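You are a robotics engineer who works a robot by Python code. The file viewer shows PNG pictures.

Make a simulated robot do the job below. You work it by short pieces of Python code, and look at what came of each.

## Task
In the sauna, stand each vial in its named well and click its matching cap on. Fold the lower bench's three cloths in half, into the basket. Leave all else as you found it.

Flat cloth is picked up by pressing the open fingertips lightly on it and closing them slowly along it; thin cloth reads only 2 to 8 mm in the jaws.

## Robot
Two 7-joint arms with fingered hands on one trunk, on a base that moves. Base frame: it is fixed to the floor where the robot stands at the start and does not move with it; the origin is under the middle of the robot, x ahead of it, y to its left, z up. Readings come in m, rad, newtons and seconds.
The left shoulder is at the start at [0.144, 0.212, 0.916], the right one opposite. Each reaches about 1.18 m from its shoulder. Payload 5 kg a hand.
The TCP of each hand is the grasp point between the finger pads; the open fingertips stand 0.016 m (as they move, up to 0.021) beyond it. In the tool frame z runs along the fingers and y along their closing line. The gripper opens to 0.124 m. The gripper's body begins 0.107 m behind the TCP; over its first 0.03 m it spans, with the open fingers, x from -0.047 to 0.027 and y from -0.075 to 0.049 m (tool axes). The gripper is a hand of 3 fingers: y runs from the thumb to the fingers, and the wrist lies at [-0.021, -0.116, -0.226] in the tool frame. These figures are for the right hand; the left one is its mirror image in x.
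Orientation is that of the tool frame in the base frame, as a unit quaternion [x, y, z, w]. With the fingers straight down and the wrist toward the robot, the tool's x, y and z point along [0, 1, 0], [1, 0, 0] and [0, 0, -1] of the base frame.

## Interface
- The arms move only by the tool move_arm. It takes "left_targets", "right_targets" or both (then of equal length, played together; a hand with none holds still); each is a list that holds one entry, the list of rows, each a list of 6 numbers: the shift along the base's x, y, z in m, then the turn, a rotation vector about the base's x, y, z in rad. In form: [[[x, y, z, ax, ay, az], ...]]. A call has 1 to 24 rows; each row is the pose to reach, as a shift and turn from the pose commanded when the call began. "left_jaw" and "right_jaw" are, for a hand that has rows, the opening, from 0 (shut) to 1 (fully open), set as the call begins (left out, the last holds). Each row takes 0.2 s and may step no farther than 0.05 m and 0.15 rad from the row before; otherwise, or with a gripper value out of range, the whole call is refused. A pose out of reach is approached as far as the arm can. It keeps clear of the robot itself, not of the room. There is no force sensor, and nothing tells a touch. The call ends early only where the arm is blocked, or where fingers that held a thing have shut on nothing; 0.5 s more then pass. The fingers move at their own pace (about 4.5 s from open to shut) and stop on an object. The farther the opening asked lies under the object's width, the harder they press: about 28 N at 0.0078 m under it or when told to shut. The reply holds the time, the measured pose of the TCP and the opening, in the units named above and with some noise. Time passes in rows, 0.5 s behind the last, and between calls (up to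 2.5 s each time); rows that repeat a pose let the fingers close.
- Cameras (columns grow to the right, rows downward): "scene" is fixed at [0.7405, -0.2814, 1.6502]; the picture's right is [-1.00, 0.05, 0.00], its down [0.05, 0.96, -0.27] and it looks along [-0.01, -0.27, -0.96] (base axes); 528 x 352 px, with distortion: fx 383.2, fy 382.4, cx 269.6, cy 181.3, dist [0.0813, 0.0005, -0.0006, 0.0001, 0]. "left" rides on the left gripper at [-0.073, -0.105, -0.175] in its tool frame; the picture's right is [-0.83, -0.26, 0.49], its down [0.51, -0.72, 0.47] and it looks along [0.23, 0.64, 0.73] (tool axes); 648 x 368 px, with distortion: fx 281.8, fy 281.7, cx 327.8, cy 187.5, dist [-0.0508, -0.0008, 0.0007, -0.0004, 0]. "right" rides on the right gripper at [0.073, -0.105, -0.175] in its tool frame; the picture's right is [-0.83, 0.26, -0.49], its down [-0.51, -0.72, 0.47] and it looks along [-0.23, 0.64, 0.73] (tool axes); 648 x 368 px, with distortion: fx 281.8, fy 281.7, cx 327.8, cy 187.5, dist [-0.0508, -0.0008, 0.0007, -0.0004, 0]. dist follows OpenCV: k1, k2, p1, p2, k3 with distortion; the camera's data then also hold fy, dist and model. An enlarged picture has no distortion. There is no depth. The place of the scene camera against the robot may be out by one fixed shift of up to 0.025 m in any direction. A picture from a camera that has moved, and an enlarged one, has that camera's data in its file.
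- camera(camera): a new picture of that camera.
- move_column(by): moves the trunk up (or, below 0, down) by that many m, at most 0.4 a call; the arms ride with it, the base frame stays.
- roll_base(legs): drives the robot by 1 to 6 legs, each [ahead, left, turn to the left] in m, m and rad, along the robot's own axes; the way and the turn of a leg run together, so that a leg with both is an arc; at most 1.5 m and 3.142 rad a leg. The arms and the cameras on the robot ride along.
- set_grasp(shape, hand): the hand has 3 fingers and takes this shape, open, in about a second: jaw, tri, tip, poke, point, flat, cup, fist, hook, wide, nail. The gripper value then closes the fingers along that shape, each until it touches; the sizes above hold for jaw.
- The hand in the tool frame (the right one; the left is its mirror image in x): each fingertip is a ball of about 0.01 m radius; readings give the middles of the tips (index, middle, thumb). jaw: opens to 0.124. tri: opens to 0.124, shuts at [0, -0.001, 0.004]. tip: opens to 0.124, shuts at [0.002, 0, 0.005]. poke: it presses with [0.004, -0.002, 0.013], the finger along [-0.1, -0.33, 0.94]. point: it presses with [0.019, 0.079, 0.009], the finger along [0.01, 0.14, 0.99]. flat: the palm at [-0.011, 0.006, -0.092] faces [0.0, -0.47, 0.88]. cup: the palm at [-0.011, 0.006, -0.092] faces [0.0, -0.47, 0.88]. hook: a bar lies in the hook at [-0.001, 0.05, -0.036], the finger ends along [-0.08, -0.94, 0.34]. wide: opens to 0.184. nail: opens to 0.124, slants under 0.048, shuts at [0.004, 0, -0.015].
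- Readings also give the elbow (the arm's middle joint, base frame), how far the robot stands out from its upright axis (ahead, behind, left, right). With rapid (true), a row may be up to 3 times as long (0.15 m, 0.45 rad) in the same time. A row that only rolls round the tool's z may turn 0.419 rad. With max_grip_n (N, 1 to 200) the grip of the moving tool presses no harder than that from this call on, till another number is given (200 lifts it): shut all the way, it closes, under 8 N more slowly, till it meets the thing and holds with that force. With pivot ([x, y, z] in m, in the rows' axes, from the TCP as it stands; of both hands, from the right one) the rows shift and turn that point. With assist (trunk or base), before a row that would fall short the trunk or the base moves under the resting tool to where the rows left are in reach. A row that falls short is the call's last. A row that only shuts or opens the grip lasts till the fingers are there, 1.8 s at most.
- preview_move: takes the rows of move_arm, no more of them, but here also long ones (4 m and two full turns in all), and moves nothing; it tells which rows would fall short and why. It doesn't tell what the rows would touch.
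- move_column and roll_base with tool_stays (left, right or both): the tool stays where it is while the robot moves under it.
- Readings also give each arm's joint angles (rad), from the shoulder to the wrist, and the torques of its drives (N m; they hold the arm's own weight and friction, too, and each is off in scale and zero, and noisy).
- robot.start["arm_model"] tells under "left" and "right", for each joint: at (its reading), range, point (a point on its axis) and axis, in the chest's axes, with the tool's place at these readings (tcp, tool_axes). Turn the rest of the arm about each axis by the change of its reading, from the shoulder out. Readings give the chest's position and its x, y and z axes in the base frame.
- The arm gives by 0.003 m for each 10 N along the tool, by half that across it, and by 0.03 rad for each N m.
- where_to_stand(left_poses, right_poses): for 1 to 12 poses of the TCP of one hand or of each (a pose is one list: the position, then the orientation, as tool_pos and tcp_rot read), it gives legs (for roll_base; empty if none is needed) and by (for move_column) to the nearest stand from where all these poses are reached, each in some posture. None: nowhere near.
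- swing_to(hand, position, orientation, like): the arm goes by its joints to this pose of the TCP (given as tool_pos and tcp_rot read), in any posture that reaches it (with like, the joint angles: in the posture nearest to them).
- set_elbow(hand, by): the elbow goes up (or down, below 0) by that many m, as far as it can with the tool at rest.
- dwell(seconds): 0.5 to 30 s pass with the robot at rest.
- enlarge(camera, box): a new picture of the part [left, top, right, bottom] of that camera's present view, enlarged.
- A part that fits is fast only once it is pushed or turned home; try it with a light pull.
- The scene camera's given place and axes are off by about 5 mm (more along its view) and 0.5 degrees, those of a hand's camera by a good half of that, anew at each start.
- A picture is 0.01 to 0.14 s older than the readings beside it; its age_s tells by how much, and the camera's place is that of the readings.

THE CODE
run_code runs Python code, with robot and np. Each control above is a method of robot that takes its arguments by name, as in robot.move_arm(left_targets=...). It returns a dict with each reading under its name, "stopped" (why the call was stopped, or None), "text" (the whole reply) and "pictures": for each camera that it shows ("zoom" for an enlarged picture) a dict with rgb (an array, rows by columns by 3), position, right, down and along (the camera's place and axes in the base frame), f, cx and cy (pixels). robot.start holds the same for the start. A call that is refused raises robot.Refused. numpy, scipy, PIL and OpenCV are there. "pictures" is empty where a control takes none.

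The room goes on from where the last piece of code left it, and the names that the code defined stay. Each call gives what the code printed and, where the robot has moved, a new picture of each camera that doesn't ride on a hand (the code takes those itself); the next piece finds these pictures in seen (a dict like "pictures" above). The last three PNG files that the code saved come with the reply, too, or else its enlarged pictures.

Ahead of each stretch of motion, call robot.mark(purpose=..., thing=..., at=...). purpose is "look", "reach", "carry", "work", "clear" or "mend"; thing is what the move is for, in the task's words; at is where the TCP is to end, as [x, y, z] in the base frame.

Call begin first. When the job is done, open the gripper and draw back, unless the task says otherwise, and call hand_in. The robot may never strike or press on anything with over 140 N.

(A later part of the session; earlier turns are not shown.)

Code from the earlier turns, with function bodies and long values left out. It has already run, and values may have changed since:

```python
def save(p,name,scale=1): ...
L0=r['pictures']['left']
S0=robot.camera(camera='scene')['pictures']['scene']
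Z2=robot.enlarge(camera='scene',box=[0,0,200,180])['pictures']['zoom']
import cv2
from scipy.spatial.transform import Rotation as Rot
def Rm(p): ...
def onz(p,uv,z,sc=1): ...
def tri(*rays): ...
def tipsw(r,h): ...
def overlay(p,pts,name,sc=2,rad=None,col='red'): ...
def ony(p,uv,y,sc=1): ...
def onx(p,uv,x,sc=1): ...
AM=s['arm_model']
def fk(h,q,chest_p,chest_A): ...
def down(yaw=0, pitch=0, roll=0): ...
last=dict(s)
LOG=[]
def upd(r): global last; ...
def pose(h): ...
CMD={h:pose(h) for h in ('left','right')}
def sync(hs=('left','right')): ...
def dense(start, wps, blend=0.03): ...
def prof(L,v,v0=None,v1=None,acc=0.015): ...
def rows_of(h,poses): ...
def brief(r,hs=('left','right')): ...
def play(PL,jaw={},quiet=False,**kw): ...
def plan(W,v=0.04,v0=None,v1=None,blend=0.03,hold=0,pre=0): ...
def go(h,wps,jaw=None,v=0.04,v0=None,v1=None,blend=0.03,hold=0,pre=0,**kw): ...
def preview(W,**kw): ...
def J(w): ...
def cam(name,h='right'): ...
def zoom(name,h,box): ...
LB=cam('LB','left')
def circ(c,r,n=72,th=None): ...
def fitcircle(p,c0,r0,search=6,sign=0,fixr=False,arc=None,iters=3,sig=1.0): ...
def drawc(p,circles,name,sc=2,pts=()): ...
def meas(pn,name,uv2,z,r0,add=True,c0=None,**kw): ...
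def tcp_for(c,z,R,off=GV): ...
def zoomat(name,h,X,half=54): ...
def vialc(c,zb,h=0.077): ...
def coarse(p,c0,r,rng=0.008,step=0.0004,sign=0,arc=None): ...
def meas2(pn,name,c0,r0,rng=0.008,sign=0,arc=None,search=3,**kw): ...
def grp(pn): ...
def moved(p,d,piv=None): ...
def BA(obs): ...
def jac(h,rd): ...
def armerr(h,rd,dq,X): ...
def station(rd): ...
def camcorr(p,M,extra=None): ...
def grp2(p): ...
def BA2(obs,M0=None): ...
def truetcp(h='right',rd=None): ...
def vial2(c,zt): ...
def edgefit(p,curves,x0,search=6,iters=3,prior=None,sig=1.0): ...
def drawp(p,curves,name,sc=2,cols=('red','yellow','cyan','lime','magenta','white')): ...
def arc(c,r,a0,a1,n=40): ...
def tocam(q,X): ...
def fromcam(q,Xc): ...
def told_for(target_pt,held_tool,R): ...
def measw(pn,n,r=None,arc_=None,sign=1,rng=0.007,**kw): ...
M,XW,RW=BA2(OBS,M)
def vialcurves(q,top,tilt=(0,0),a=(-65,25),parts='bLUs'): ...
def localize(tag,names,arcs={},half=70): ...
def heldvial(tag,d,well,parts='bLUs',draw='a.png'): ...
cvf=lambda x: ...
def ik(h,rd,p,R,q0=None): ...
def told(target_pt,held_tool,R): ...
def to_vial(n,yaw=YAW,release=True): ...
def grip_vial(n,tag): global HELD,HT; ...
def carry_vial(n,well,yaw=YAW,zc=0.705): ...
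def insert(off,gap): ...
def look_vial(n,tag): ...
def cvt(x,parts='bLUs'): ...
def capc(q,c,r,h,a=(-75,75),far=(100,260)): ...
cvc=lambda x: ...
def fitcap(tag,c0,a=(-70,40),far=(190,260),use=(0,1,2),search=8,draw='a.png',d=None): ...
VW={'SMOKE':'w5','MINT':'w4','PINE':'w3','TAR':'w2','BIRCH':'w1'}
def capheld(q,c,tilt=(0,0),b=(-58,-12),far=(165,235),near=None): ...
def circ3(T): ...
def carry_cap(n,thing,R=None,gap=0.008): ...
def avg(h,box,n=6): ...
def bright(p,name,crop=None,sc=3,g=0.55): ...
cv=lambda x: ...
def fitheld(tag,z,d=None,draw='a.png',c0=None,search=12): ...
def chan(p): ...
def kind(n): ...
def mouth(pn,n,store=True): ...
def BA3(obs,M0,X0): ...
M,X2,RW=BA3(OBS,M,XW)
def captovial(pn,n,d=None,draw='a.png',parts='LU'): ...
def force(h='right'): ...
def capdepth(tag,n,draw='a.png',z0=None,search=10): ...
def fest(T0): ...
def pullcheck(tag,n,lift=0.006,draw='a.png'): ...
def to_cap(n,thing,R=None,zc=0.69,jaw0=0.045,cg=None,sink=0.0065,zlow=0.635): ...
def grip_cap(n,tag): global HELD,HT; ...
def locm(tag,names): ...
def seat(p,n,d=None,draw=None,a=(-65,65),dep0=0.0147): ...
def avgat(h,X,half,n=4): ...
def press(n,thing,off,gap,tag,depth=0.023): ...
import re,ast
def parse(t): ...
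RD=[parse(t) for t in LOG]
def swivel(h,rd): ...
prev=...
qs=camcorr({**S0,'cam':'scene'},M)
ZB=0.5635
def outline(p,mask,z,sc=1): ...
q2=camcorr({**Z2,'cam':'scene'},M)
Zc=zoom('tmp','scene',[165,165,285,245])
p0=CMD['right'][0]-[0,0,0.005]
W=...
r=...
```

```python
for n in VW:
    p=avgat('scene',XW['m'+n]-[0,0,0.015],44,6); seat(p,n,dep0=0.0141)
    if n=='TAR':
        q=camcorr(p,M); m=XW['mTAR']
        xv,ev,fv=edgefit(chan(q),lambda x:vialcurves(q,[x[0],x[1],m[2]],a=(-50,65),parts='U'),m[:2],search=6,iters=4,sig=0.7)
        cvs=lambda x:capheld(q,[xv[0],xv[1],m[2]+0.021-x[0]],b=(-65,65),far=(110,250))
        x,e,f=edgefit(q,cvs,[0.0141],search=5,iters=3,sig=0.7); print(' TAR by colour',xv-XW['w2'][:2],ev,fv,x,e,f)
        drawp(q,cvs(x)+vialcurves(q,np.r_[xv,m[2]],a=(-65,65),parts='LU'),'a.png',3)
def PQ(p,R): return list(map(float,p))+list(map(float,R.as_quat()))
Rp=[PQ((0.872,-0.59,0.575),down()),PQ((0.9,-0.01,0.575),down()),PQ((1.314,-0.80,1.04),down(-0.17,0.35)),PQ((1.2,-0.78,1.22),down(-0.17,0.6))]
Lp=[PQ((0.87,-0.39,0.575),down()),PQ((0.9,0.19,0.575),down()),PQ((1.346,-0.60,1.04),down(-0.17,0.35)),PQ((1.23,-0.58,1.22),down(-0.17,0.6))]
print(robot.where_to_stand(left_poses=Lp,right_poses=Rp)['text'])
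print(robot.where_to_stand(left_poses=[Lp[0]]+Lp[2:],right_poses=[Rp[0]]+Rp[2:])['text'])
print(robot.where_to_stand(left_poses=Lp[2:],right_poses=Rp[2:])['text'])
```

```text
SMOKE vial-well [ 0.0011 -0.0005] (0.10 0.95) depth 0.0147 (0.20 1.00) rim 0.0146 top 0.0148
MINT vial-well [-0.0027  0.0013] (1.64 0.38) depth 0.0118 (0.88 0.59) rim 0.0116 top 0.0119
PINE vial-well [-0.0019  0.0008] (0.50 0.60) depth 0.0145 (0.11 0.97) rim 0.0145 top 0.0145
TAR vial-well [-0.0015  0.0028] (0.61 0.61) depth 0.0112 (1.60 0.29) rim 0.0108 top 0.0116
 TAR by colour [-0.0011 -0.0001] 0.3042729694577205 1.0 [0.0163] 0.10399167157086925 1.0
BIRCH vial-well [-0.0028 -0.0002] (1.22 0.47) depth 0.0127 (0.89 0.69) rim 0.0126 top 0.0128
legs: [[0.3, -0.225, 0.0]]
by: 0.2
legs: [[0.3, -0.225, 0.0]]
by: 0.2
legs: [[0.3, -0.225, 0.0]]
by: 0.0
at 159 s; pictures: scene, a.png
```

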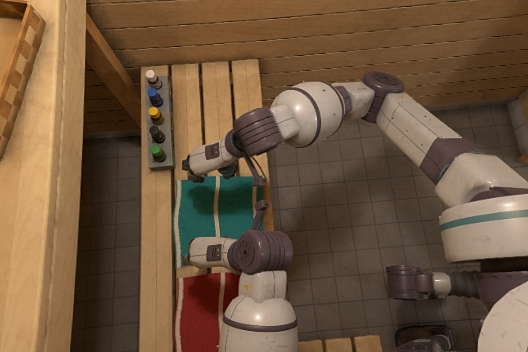

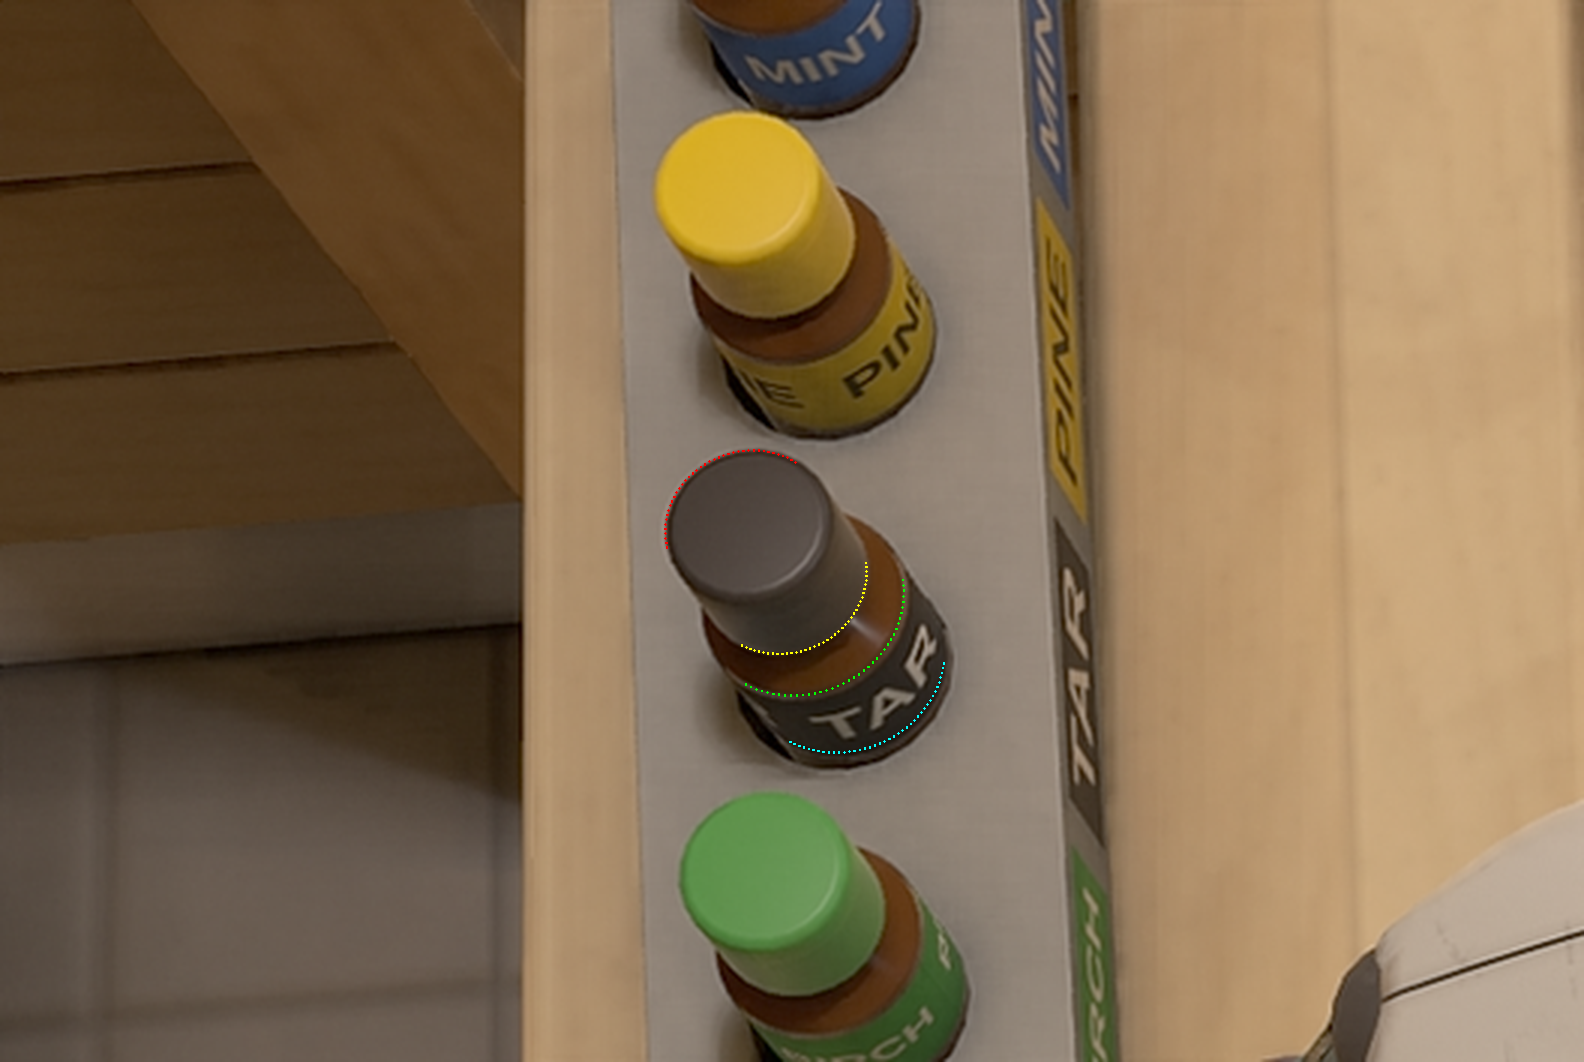

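```python
for n in ('SMOKE','MINT','TAR','BIRCH'):
    p=avgat('scene',XW['m'+n]-[0,0,0.015],44,6); q=camcorr(p,M); m=XW['m'+n]
    a=np.asarray(p['rgb'],float); ch=np.clip(128+500*((a[...,0]-a[...,1])/(a[...,0]+a[...,1]+10)-0.15),60,200); qc=dict(q); qc['rgb']=np.repeat(ch[...,None],3,2)
    xv,ev,fv=edgefit(qc,lambda x:vialcurves(q,[x[0],x[1],m[2]],a=(-65,70),parts='U'),XW[VW[n]][:2]+[-0.0008,0],search=5,iters=4,sig=0.7)
    cvs=lambda x:capheld(q,[xv[0],xv[1],m[2]+0.021-x[0]],b=(-65,65),far=(110,250))
    x,e,f=edgefit(q,cvs,[0.015],search=5,iters=3,sig=0.7); print(n,xv-XW[VW[n]][:2],round(ev,2),fv,x,round(e,2),f)
robot.mark(purpose='reach',thing='teal cloth',at=[0.872,-0.59,0.578])
r=upd(robot.move_column(by=0.22,tool_stays='both')); brief(r); print(r['text']); print(swivel('right',last),swivel('left',last))
```

```text
SMOKE [ 0.0012 -0.0007] 0.19 1.0 [0.0149] 0.2 1.0
MINT [-0.0009 -0.0001] 0.2 1.0 [0.0151] 0.1 1.0
TAR [-0.0011 -0.0002] 0.3 1.0 [0.0162] 0.11 1.0
BIRCH [-0.0013 -0.0008] 0.2 1.0 [0.0157] 0.2 1.0
left pos [ 0.8695 -0.3855  0.6784] cmd [ 0.87  -0.385  0.68 ] ypr [-0.006 -0.028 -0.003] w 0.046 elbow [0.678, 0.069, 0.969]
right pos [ 0.8713 -0.589   0.6799] cmd [ 0.872 -0.59   0.68 ] ypr [-0.003 -0.028  0.   ] w 0.044 elbow [0.334, -0.7439, 0.8211]
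t 163.3 stopped None base [0.148, -0.1945, -0.001] chest [0.2174, -0.1922, 1.1553]
t: 163.3
left_tool_pos: [0.8695, -0.3855, 0.6784]
left_tcp_rot: [0.709, 0.705, 0.009, 0.011]
left_width: 0.046
left_shape: jaw
left_fingertips: [[-0.008, 0.0328, 0.005], [0.0145, 0.0329, 0.0063], [-0.0001, -0.0339, 0.0046]]
left_joint angles: [1.78, 0.18, -1.658, 1.627, 0.517, -1.417, 1.583]
left_joint torques: [40.75, -5.64, 4.96, 1.74, -1.92, 0.05, -0.24]
left_elbow: [0.678, 0.069, 0.969]
right_tool_pos: [0.8713, -0.589, 0.6799]
right_tcp_rot: [0.708, 0.706, 0.01, 0.01]
right_width: 0.044
right_shape: jaw
right_fingertips: [[0.0092, 0.0338, 0.0051], [-0.0157, 0.0326, 0.0045], [0.0001, -0.0342, 0.0044]]
right_joint angles: [0.78, 0.806, -0.222, 1.868, 0.606, -1.18, 0.396]
right_joint torques: [22.22, 26.23, 13.92, 12.09, -0.4, 1.19, 0.37]
right_elbow: [0.334, -0.7439, 0.8211]
trunk travel left (down, up): [-0.337, 0.227]
robot x, y, heading: [0.148, -0.1945, -0.001]
stands out: [0.8, 0.29, 0.33, 0.65]
chest position: [0.2174, -0.1922, 1.1553]
chest axes: [[0.8364, -0.0014, -0.5481], [0.0017, 1.0, 0.0], [0.5481, -0.0009, 0.8364]]
(53.2, 0.606) (81.1, 0.685)
at 163 s; pictures: scene, 488_zoom.png, 489_zoom.png, 490_zoom.png
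```

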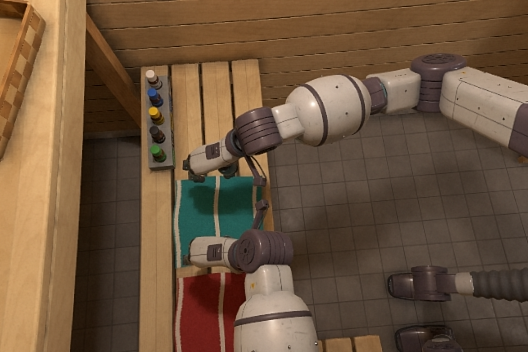

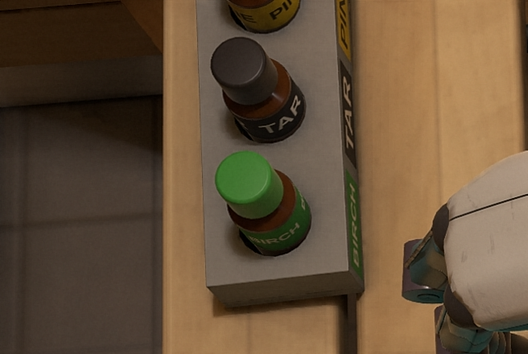

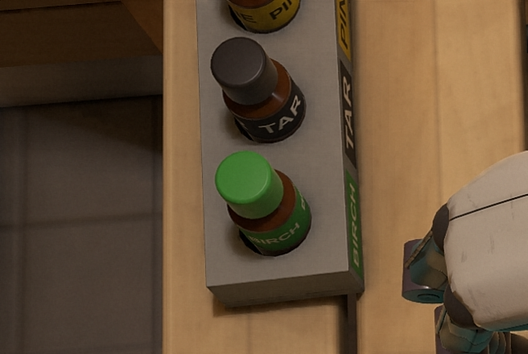

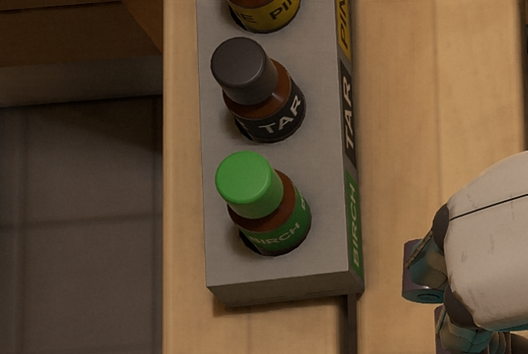

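```python
def stand_rd(bx,by,hd,rd=None,dz=0):
    rd=dict(last if rd is None else rd); b=np.r_[rd['robot x, y, heading'][:2],0]; R=Rot.from_euler('z',hd-rd['robot x, y, heading'][2])
    rd['chest position']=np.array([bx,by,dz])+R.apply(np.array(rd['chest position'])-b); rd['chest axes']=R.apply(np.array(rd['chest axes'])); rd['robot x, y, heading']=[bx,by,hd]; return rd
def setswivel(h,rd,target):
    rd=dict(rd); p=np.array(rd[h+'_tool_pos']); R=Rot.from_quat(rd[h+'_tcp_rot'])
    for it in range(80):
        s0=swivel(h,rd)[0]
        if abs(s0-target)<1: break
        Jm=np.array([np.r_[np.cross(a,p-pt),a] for pt,a in jac(h,rd)]).T; n=np.linalg.svd(Jm)[2][-1]
        t=dict(rd); t[h+'_joint angles']=np.array(rd[h+'_joint angles'])+0.03*n
        sg=np.sign(swivel(h,t)[0]-s0)*np.sign(target-s0)
        rd=ik(h,rd,p,R,np.array(rd[h+'_joint angles'])+0.04*sg*n)
    return rd
LIM=np.array(AM['right']['range'])
def sim(h,rd,wps,step=0.05,verbose=False):
    f,L=dense((np.array(rd[h+'_tool_pos']),Rot.from_quat(rd[h+'_tcp_rot'])),wps); out=[]
    for x in np.linspace(0,L,int(L/step)+2)[1:]:
        p,R=f(x); rd=ik(h,rd,p,R); q=np.array(rd[h+'_joint angles']); t,A,pts=fk(h,q,np.array(rd['chest position']),rd['chest axes'])
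        lim=np.array(AM[h]['range']); mg=np.minimum(q-lim[:,0],lim[:,1]-q)
        out.append(np.r_[p,pts[3],swivel(h,rd),mg.min(),mg.argmin()+1,np.linalg.norm(t-p)])
        if verbose: print(out[-1].round(2),q.round(2))
    return rd,np.array(out)
NB=np.array([0.985,-0.17,0]); UB=np.array([0.17,0.985,0]); B0=np.array([1.16,-0.672,0])
def route(sg,cy,cx=0.87):
    o=np.array([0,0.1*sg,0]); ob=0.1*sg*UB
    return [(np.array([cx,cy,0.578])+o,down()),(np.array([cx,cy,0.72])+o,down(0,0.05)),(np.array([0.96,(cy-0.6)/2,0.95])+o,down(-0.08,0.35)),(np.array([1.0,-0.62,1.15])+ob,down(-0.17,0.6)),(B0+0.05*NB+[0,0,1.2]+ob,down(-0.17,0.6)),(B0+0.05*NB+[0,0,1.12]+ob,down(-0.17,0.5)),(B0+0.15*NB+[0,0,1.03]+ob,down(-0.17,0.35))]
for st in [(0.30,-0.38,-0.2),(0.34,-0.40,-0.15),(0.34,-0.40,-0.3),(0.38,-0.40,-0.15)]:
    print(st)
    for h,sg,sw in (('right',-1,22),('left',1,None)):
        rd=dict(last)
        if sw: rd=setswivel(h,rd,sw)
        b=last['robot x, y, heading']
        for k in np.linspace(0,1,6)[1:]:
            rd=ik(h,stand_rd(*(np.array(b)*(1-k)+k*np.array(st)),rd=rd),np.array(last[h+'_tool_pos']),Rot.from_quat(last[h+'_tcp_rot']))
        for cy in (-0.49,0.08):
            rd0,_=sim(h,rd,route(sg,cy)[:1]); rd2,o=sim(h,rd0,route(sg,cy)[1:])
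            k=o[:,8].argmin(); print('  ',h,cy,'sw0',swivel(h,rd0),'elbow ymin %.2f'%o[:,4].min(),'dist %.2f-%.2f'%(o[:,7].min(),o[:,7].max()),'margin %.2f j%d at z %.2f'%(o[k,8],o[k,9],o[k,2]),'err %.3f'%o[:,10].max(),'end elbow',o[-1,3:7].round(2))
```

```text
(0.3, -0.38, -0.2)
   right -0.49 sw0 (9.8, 0.534) elbow ymin -0.75 dist 0.43-0.79 margin 0.18 j4 at z 0.86 err 0.000 end elbow [ 0.75 -0.73  0.94  7.6 ]
   right 0.08 sw0 (-17.8, 0.775) elbow ymin -0.65 dist 0.43-0.79 margin -0.20 j2 at z 0.72 err 0.000 end elbow [  0.77  -0.65   0.94 -13.8 ]
   left -0.49 sw0 (88.2, 0.506) elbow ymin -0.18 dist 0.40-0.81 margin 0.12 j4 at z 0.85 err 0.000 end elbow [ 0.91 -0.18  1.15 84.4 ]
   left 0.08 sw0 (131.7, 0.612) elbow ymin -0.19 dist 0.35-0.81 margin -0.00 j4 at z 0.99 err 0.000 end elbow [ 0.9  -0.19  1.1  70.7 ]
(0.34, -0.4, -0.15)
   right -0.49 sw0 (8.9, 0.496) elbow ymin -0.76 dist 0.38-0.73 margin 0.05 j4 at z 0.86 err 0.000 end elbow [ 0.78 -0.75  0.9   7.  ]
   right 0.08 sw0 (-21.4, 0.762) elbow ymin -0.62 dist 0.38-0.74 margin -0.20 j2 at z 0.72 err 0.000 end elbow [  0.81  -0.62   0.91 -19.3 ]
   left -0.49 sw0 (87.1, 0.482) elbow ymin -0.16 dist 0.37-0.77 margin 0.04 j4 at z 0.85 err 0.000 end elbow [ 0.94 -0.16  1.15 84.5 ]
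   left 0.08 sw0 (132.2, 0.605) elbow ymin -0.17 dist 0.32-0.77 margin -0.07 j4 at z 0.99 err 0.000 end elbow [ 0.93 -0.17  1.09 70.4 ]
(0.34, -0.4, -0.3)
   right -0.49 sw0 (6.4, 0.521) elbow ymin -0.75 dist 0.41-0.76 margin 0.13 j4 at z 0.86 err 0.000 end elbow [ 0.77 -0.74  0.92  5.9 ]
   right 0.08 sw0 (-20.6, 0.783) elbow ymin -0.63 dist 0.41-0.76 margin -0.23 j2 at z 0.72 err 0.000 end elbow [  0.79  -0.63   0.93 -18.9 ]
   left -0.49 sw0 (91.2, 0.458) elbow ymin -0.15 dist 0.34-0.74 margin -0.04 j4 at z 0.85 err 0.000 end elbow [ 0.96 -0.15  1.15 84.4 ]
   left 0.08 sw0 (139.5, 0.605) elbow ymin -0.20 dist 0.30-0.74 margin -0.14 j4 at z 0.99 err 0.000 end elbow [ 0.94 -0.2   1.01 52.4 ]
(0.38, -0.4, -0.15)
   right -0.49 sw0 (8.4, 0.468) elbow ymin -0.76 dist 0.34-0.69 margin -0.04 j4 at z 1.00 err 0.000 end elbow [ 0.81 -0.75  0.87  6.7 ]
   right 0.08 sw0 (-25.9, 0.744) elbow ymin -0.58 dist 0.34-0.72 margin -0.19 j2 at z 0.72 err 0.000 end elbow [  0.85  -0.58   0.9  -25.9 ]
   left -0.49 sw0 (85.4, 0.458) elbow ymin -0.14 dist 0.34-0.74 margin -0.04 j4 at z 0.85 err 0.000 end elbow [ 0.97 -0.14  1.15 84.  ]
   left 0.08 sw0 (134.8, 0.587) elbow ymin -0.16 dist 0.28-0.74 margin -0.17 j4 at z 0.99 err 0.000 end elbow [ 0.97 -0.16  1.06 66.3 ]
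at 163 s; pictures: none, as the robot has not moved
```

```python
robot.mark(purpose='reach',thing='teal cloth',at=[0.872,-0.59,0.578])
r=upd(robot.set_elbow(hand='right',by=-0.07)); print(swivel('right',last),last['right_elbow'])
r=upd(robot.roll_base(legs=[[0.0,-0.15,-0.05],[0.135,-0.035,-0.10]],tool_stays='both')); sync(); brief(r); print(r['text']); print(swivel('right',last),swivel('left',last))
```

```text
(35.2, 0.606) [0.3349, -0.6609, 0.752]
left pos [ 0.8709 -0.3858  0.6794] cmd [ 0.8709 -0.3858  0.6794] ypr [ 0.003 -0.034 -0.   ] w 0.046 elbow [0.762, 0.07, 0.986]
right pos [ 0.8724 -0.5899  0.6809] cmd [ 0.8724 -0.5899  0.6809] ypr [-0.003 -0.031  0.   ] w 0.044 elbow [0.388, -0.7592, 0.6941]
t 171.3 stopped None base [0.2728, -0.3866, -0.151] chest [0.3437, -0.399, 1.1565]
t: 171.3
left_tool_pos: [0.8709, -0.3858, 0.6794]
left_tcp_rot: [0.706, 0.708, 0.012, 0.012]
left_width: 0.046
left_shape: jaw
left_fingertips: [[-0.008, 0.0328, 0.005], [0.0145, 0.0329, 0.0063], [-0.0001, -0.0339, 0.0046]]
left_joint angles: [1.705, 0.794, -1.717, 2.246, 0.358, -1.518, 1.747]
left_joint torques: [29.28, 5.21, 3.56, 5.26, -1.84, -0.31, -0.2]
left_elbow: [0.762, 0.07, 0.986]
right_tool_pos: [0.8724, -0.5899, 0.6809]
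right_tcp_rot: [0.708, 0.706, 0.011, 0.011]
right_width: 0.044
right_shape: jaw
right_fingertips: [[0.0092, 0.0338, 0.0051], [-0.0157, 0.0326, 0.0045], [0.0001, -0.0342, 0.0044]]
right_joint angles: [0.688, 0.319, -0.374, 2.189, 0.136, -1.508, 0.361]
right_joint torques: [17.73, 6.27, 6.59, 15.09, -0.39, 1.34, 0.32]
right_elbow: [0.388, -0.7592, 0.6941]
trunk travel left (down, up): [-0.338, 0.226]
robot x, y, heading: [0.2728, -0.3866, -0.151]
stands out: [0.7, 0.29, 0.61, 0.44]
chest position: [0.3437, -0.399, 1.1565]
chest axes: [[0.8269, -0.1293, -0.5472], [0.1547, 0.988, 0.0003], [0.5406, -0.0849, 0.837]]
(22.4, 0.487) (86.9, 0.464)
at 171 s; pictures: scene
```

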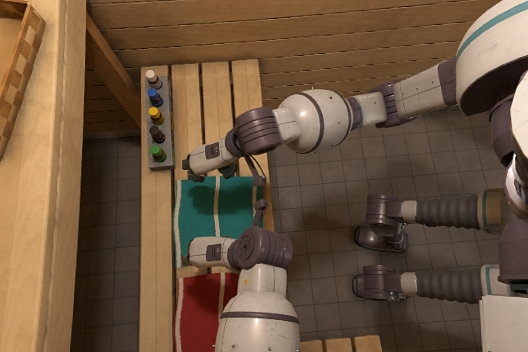

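```python
pr=cam('EBr','right'); pl=cam('EBl','left')
TC=np.array([[0.7473,-0.6173],[0.8775,-0.6244],[0.9979,-0.6157],[0.9915,-0.3679],[0.8753,-0.3698],[0.7423,-0.3715],[0.988,-0.3406],[0.8654,-0.3482]]); TC=np.c_[TC,np.full(len(TC),0.5655)]
drawc(pr,[],'a.png',pts=TC); drawc(pl,[],'b.png',pts=TC)
```

```text
at 171 s; pictures: a.png, b.png
```

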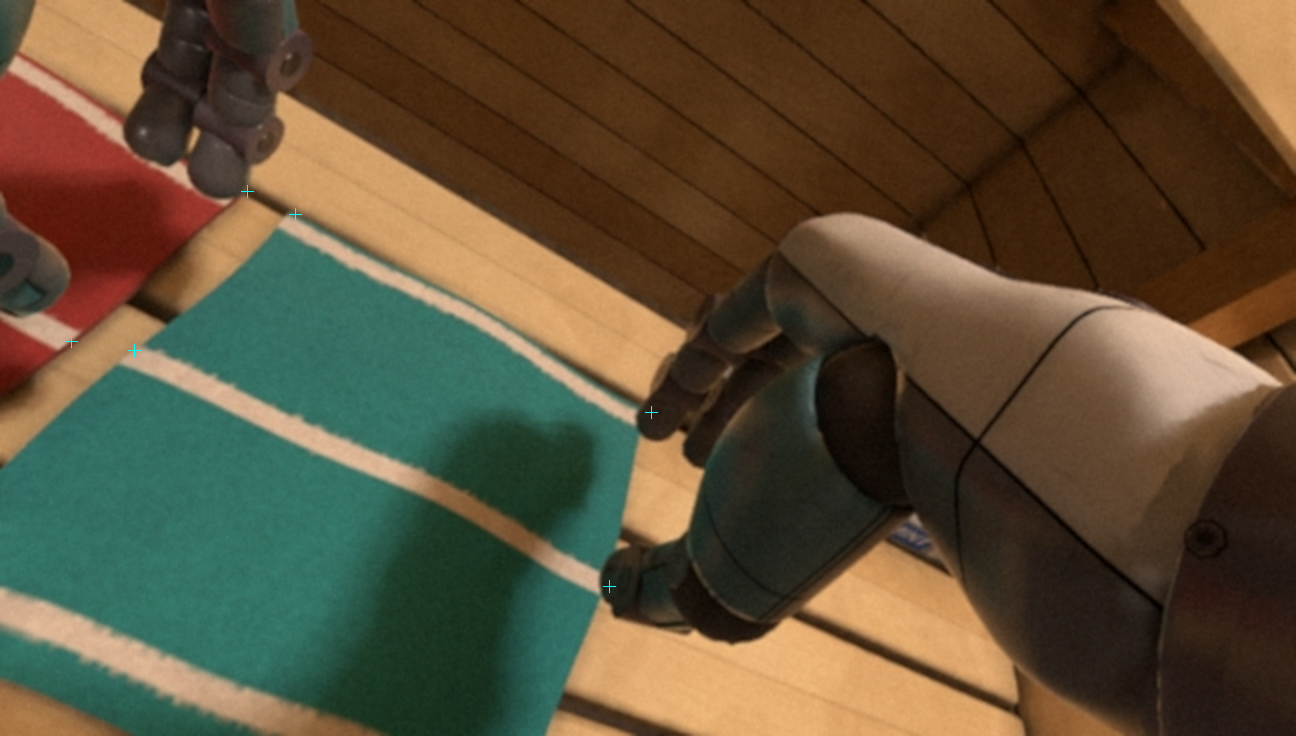

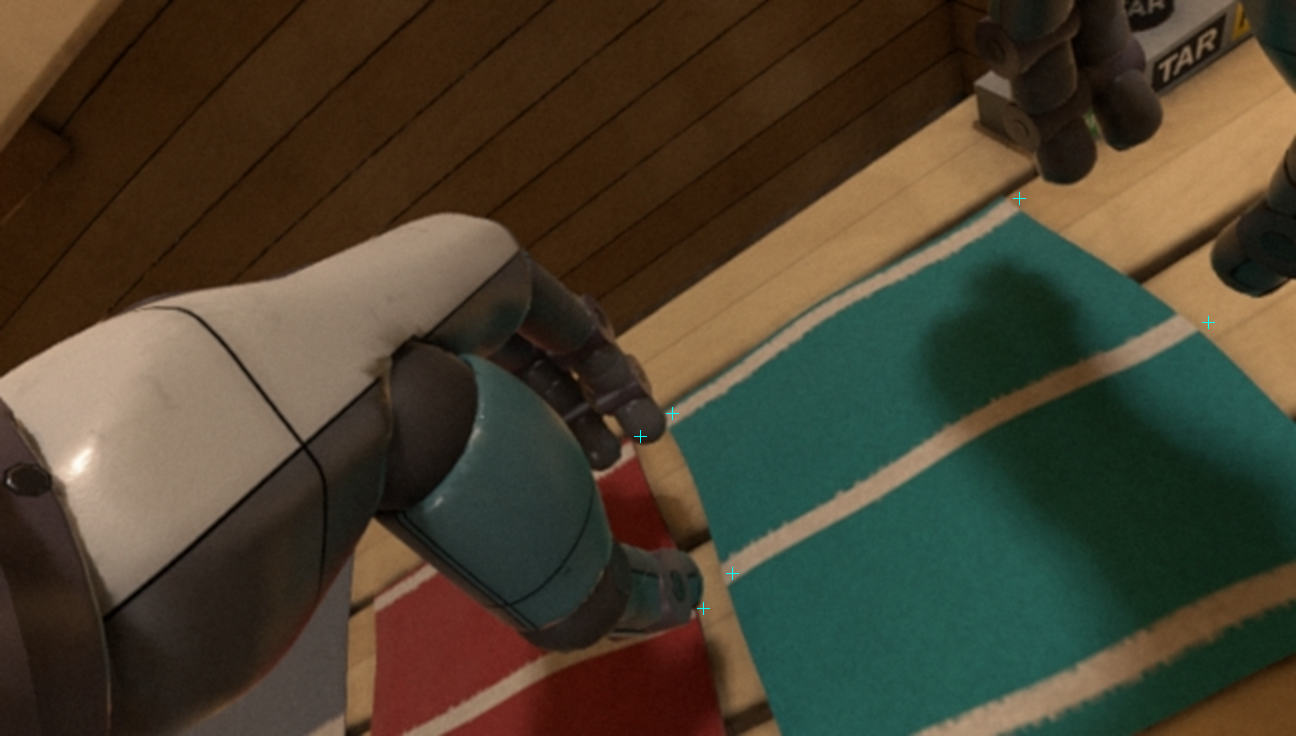

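```python
RC_=down(0,0.02)
def both(W,jaw=None,quiet=False,kw={},**k):
    r=play(plan(W,**k),{} if jaw is None else {h:jaw for h in W},quiet=quiet,**kw); return r
def lag(): 
    for h in ('left','right'): print(h,'lag',force(h),'tips',last[h+'_fingertips'],'tq',last[h+'_joint torques'])
def side(tag,names=('a.png','b.png'),half=110):
    # each hand seen by the other hand's camera
    for h,o,nm in (('right','left',names[0]),('left','right',names[1])):
        save(zoomat(tag+h,h,np.array(last[o+'_tool_pos'])-[0,0,0.01],half),nm,2)
robot.mark(purpose='reach',thing='teal cloth',at=[0.872,-0.592,0.576])
r=both({'right':[(np.array([0.873,-0.592,0.60]),RC_),(np.array([0.873,-0.592,0.576]),)],'left':[(np.array([0.869,-0.391,0.60]),RC_),(np.array([0.869,-0.391,0.576]),)]},v=0.025,v1=0.003)
lag(); save(cam('ECr','right'),'a.png',2); save(cam('ECl','left'),'b.png',2)
```

```text
right pos [ 0.8733 -0.5915  0.5798] cmd [ 0.873 -0.592  0.576] ypr [-0.006 -0.021 -0.001] w 0.0444 elbow [0.349, -0.7531, 0.6889]
left pos [ 0.8689 -0.3907  0.5788] cmd [ 0.869 -0.391  0.576] ypr [ 0.003 -0.023  0.003] w 0.0464 elbow [0.7521, 0.0498, 0.94]
t 172.9 stopped None base [0.2729, -0.3866, -0.151] chest [0.3424, -0.3985, 1.1575]
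left lag [-0.0001  0.0003  0.0028] tips [[-0.008, 0.0328, 0.005], [0.0145, 0.0329, 0.0063], [-0.0001, -0.0339, 0.0046]] tq [26.15, 6.84, -0.04, 5.08, -1.49, -0.05, -0.19]
right lag [0.0003 0.0005 0.0038] tips [[0.0092, 0.0338, 0.0051], [-0.0165, 0.0321, 0.0041], [0.0001, -0.0342, 0.0044]] tq [12.08, 6.19, 4.69, 12.42, -0.15, 0.59, 0.25]
at 173 s; pictures: scene, a.png, b.png
```

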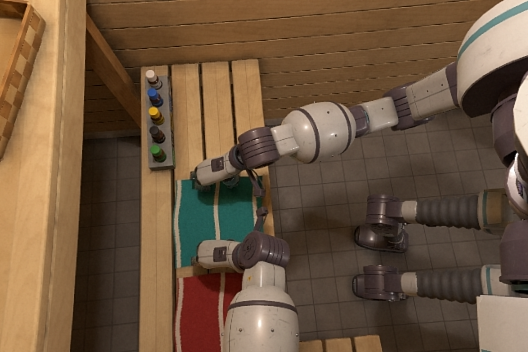

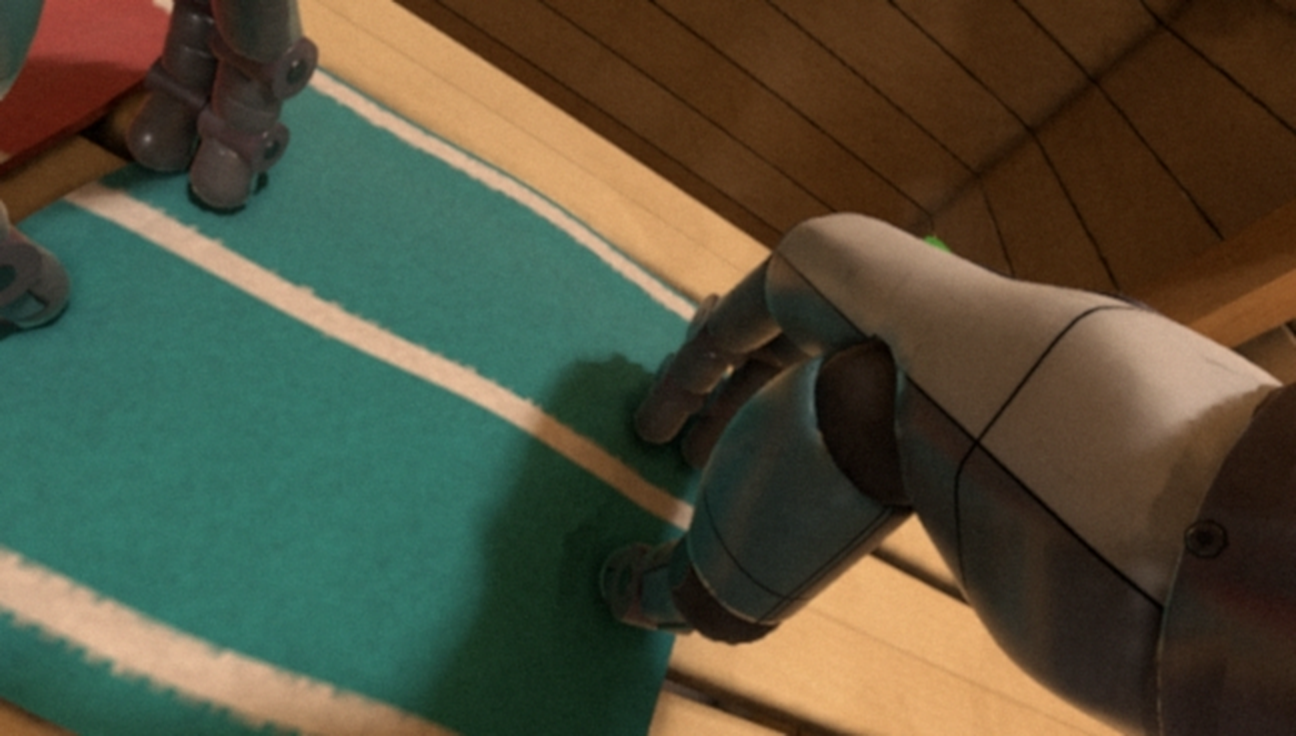

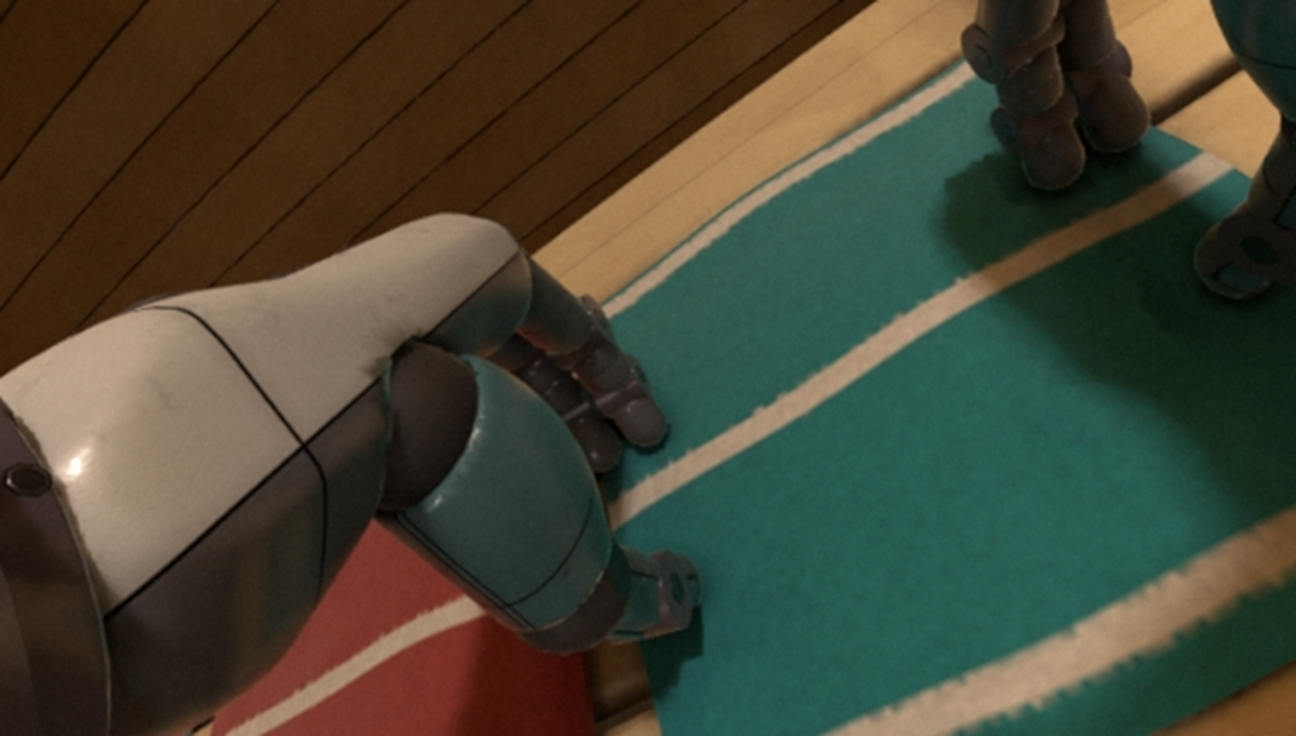

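```python
robot.mark(purpose='work',thing='teal cloth',at=[0.872,-0.592,0.578])
r=both({'right':[(CMD['right'][0],)],'left':[(CMD['left'][0]-[0,0,0.001],)]},jaw=0,hold=9,kw=dict(max_grip_n=15))
lag(); save(cam('EDr','right'),'a.png',2); save(cam('EDl','left'),'b.png',2); save(zoom('tmp','scene',[150,160,300,290]),'c.png',2)
```

```text
right pos [ 0.8733 -0.5908  0.58  ] cmd [ 0.873 -0.592  0.576] ypr [-0.006 -0.023  0.   ] w 0.0 elbow [0.349, -0.7531, 0.6889]
left pos [ 0.8692 -0.391   0.5788] cmd [ 0.869 -0.391  0.575] ypr [ 0.003 -0.021 -0.001] w 0.0018 elbow [0.751, 0.051, 0.9399]
t 175.4 stopped None base [0.2729, -0.3866, -0.151] chest [0.3423, -0.3986, 1.1573]
left lag [0.0002 0.     0.0038] tips [[-0.008, 0.0063, 0.0044], [0.0157, 0.0053, 0.004], [-0.0012, -0.0155, 0.0029]] tq [24.64, 8.6, 0.24, 5.28, -1.24, -0.17, -0.41]
right lag [0.0003 0.0012 0.004 ] tips [[0.009, 0.0054, 0.0047], [-0.016, 0.0058, 0.0039], [-0.0007, -0.0164, 0.0037]] tq [11.88, 7.68, 5.46, 11.71, -0.48, 0.63, 0.19]
at 175 s; pictures: scene, a.png, b.png, c.png
```

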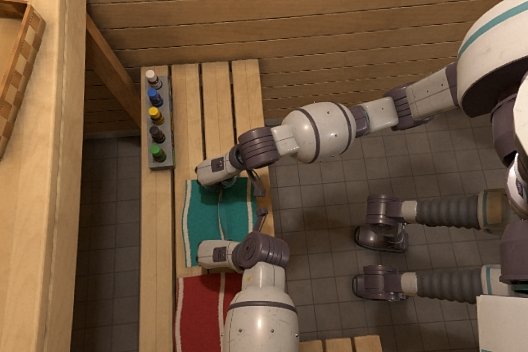

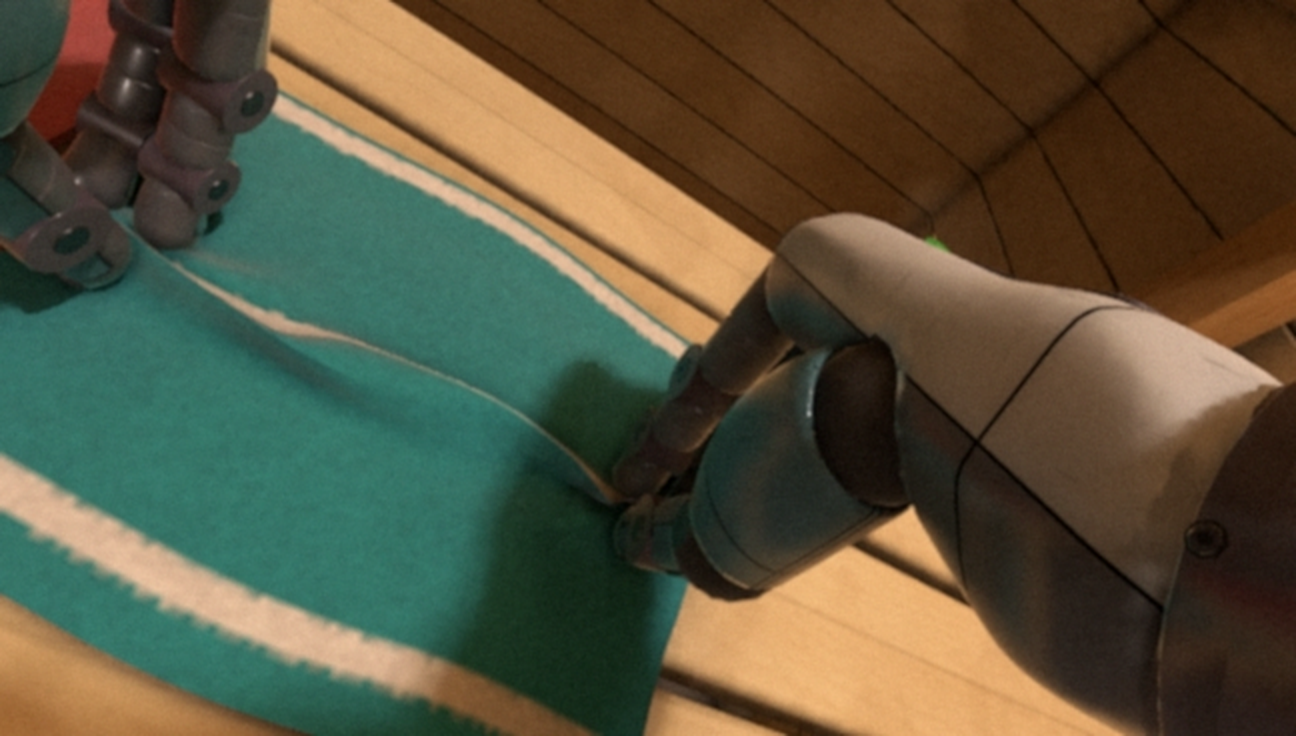

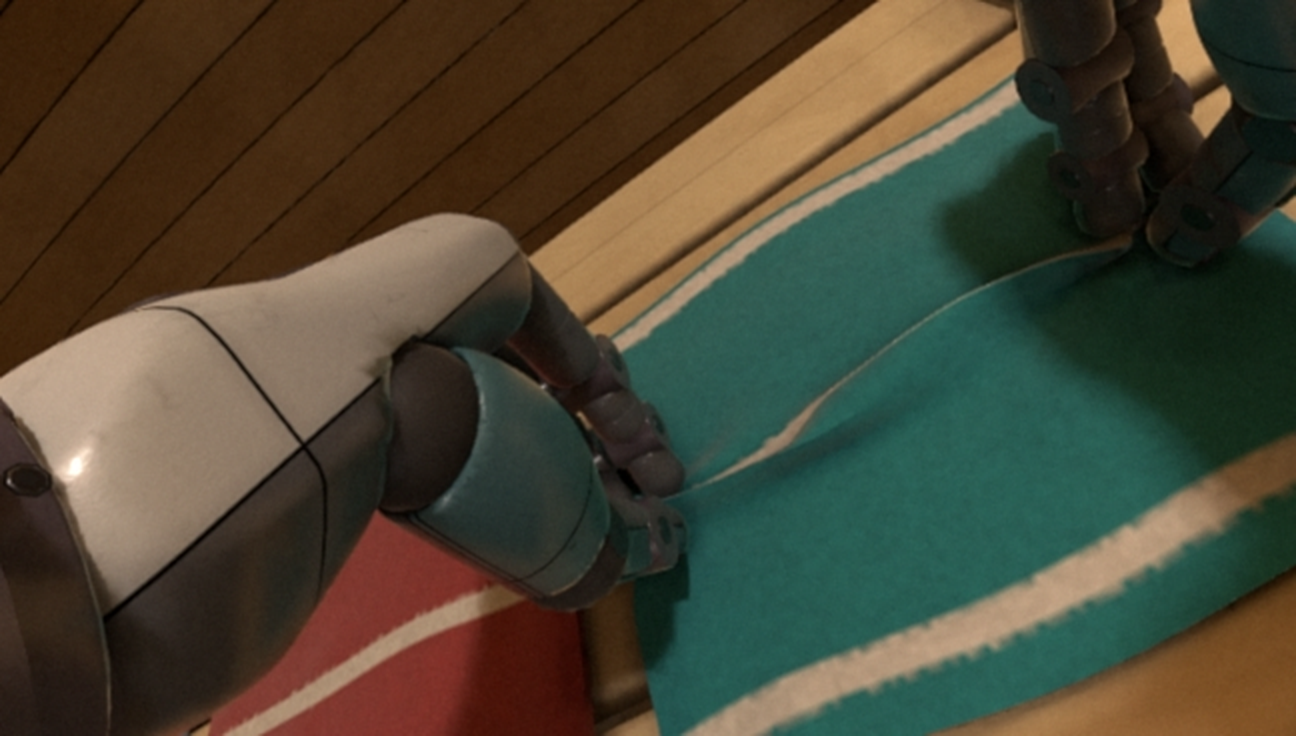

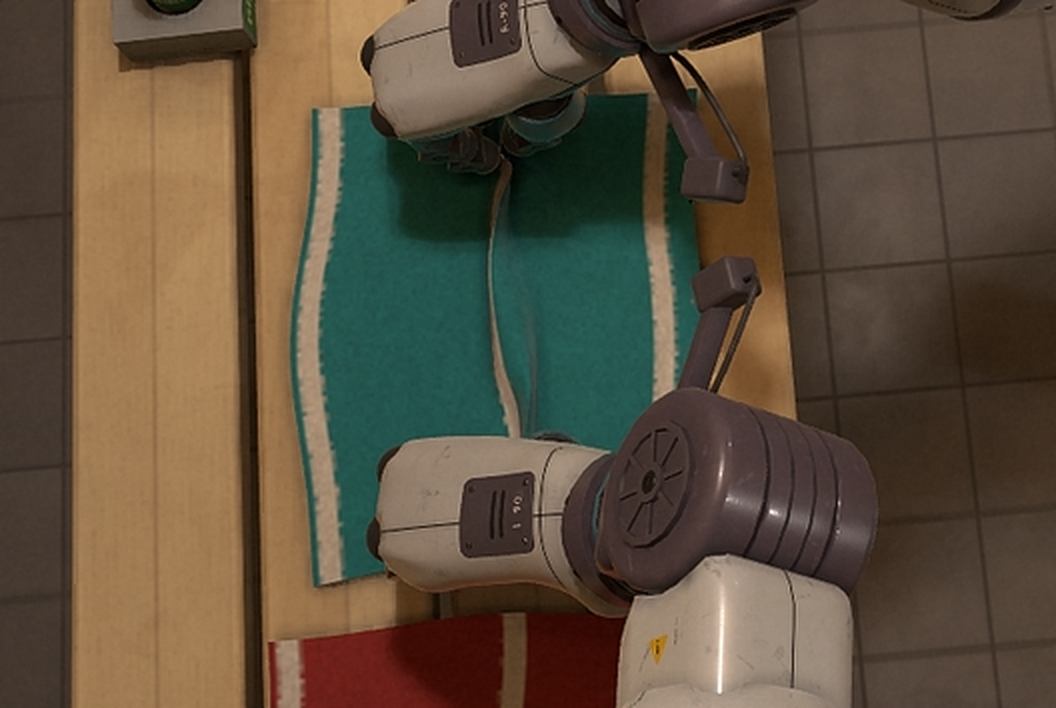

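```python
robot.mark(purpose='work',thing='teal cloth',at=[0.872,-0.592,0.72])
r=both({h:[(CMD[h][0]+[0,0,0.075],)] for h in ('right','left')},v=0.014,v0=0.005,v1=0.012)
lag(); save(cam('EEr','right'),'a.png',2); save(cam('EEl','left'),'b.png',2); save(zoom('tmp','scene',[150,160,300,290]),'c.png',2)
```

```text
right pos [ 0.8728 -0.5909  0.6513] cmd [ 0.873 -0.592  0.651] ypr [-0.006 -0.023  0.003] w 0.0 elbow [0.375, -0.757, 0.6908]
left pos [ 0.8689 -0.3907  0.6505] cmd [ 0.869 -0.391  0.65 ] ypr [ 0.003 -0.018 -0.001] w 0.0 elbow [0.7599, 0.0631, 0.9719]
t 177.3 stopped None base [0.2729, -0.3866, -0.151] chest [0.3438, -0.3986, 1.1565]
left lag [-0.0001  0.0003  0.0005] tips [[-0.0082, 0.0061, 0.0047], [0.0146, 0.004, 0.004], [-0.0007, -0.0137, 0.0035]] tq [28.44, 6.7, 2.29, 5.24, -1.93, -0.61, -0.32]
right lag [-0.0002  0.0011  0.0003] tips [[0.0108, 0.0042, 0.0048], [-0.0147, 0.005, 0.0038], [0.0, -0.0152, 0.0037]] tq [17.35, 7.44, 7.08, 14.94, -0.78, 1.06, 0.17]
at 177 s; pictures: scene, a.png, b.png, c.png
```

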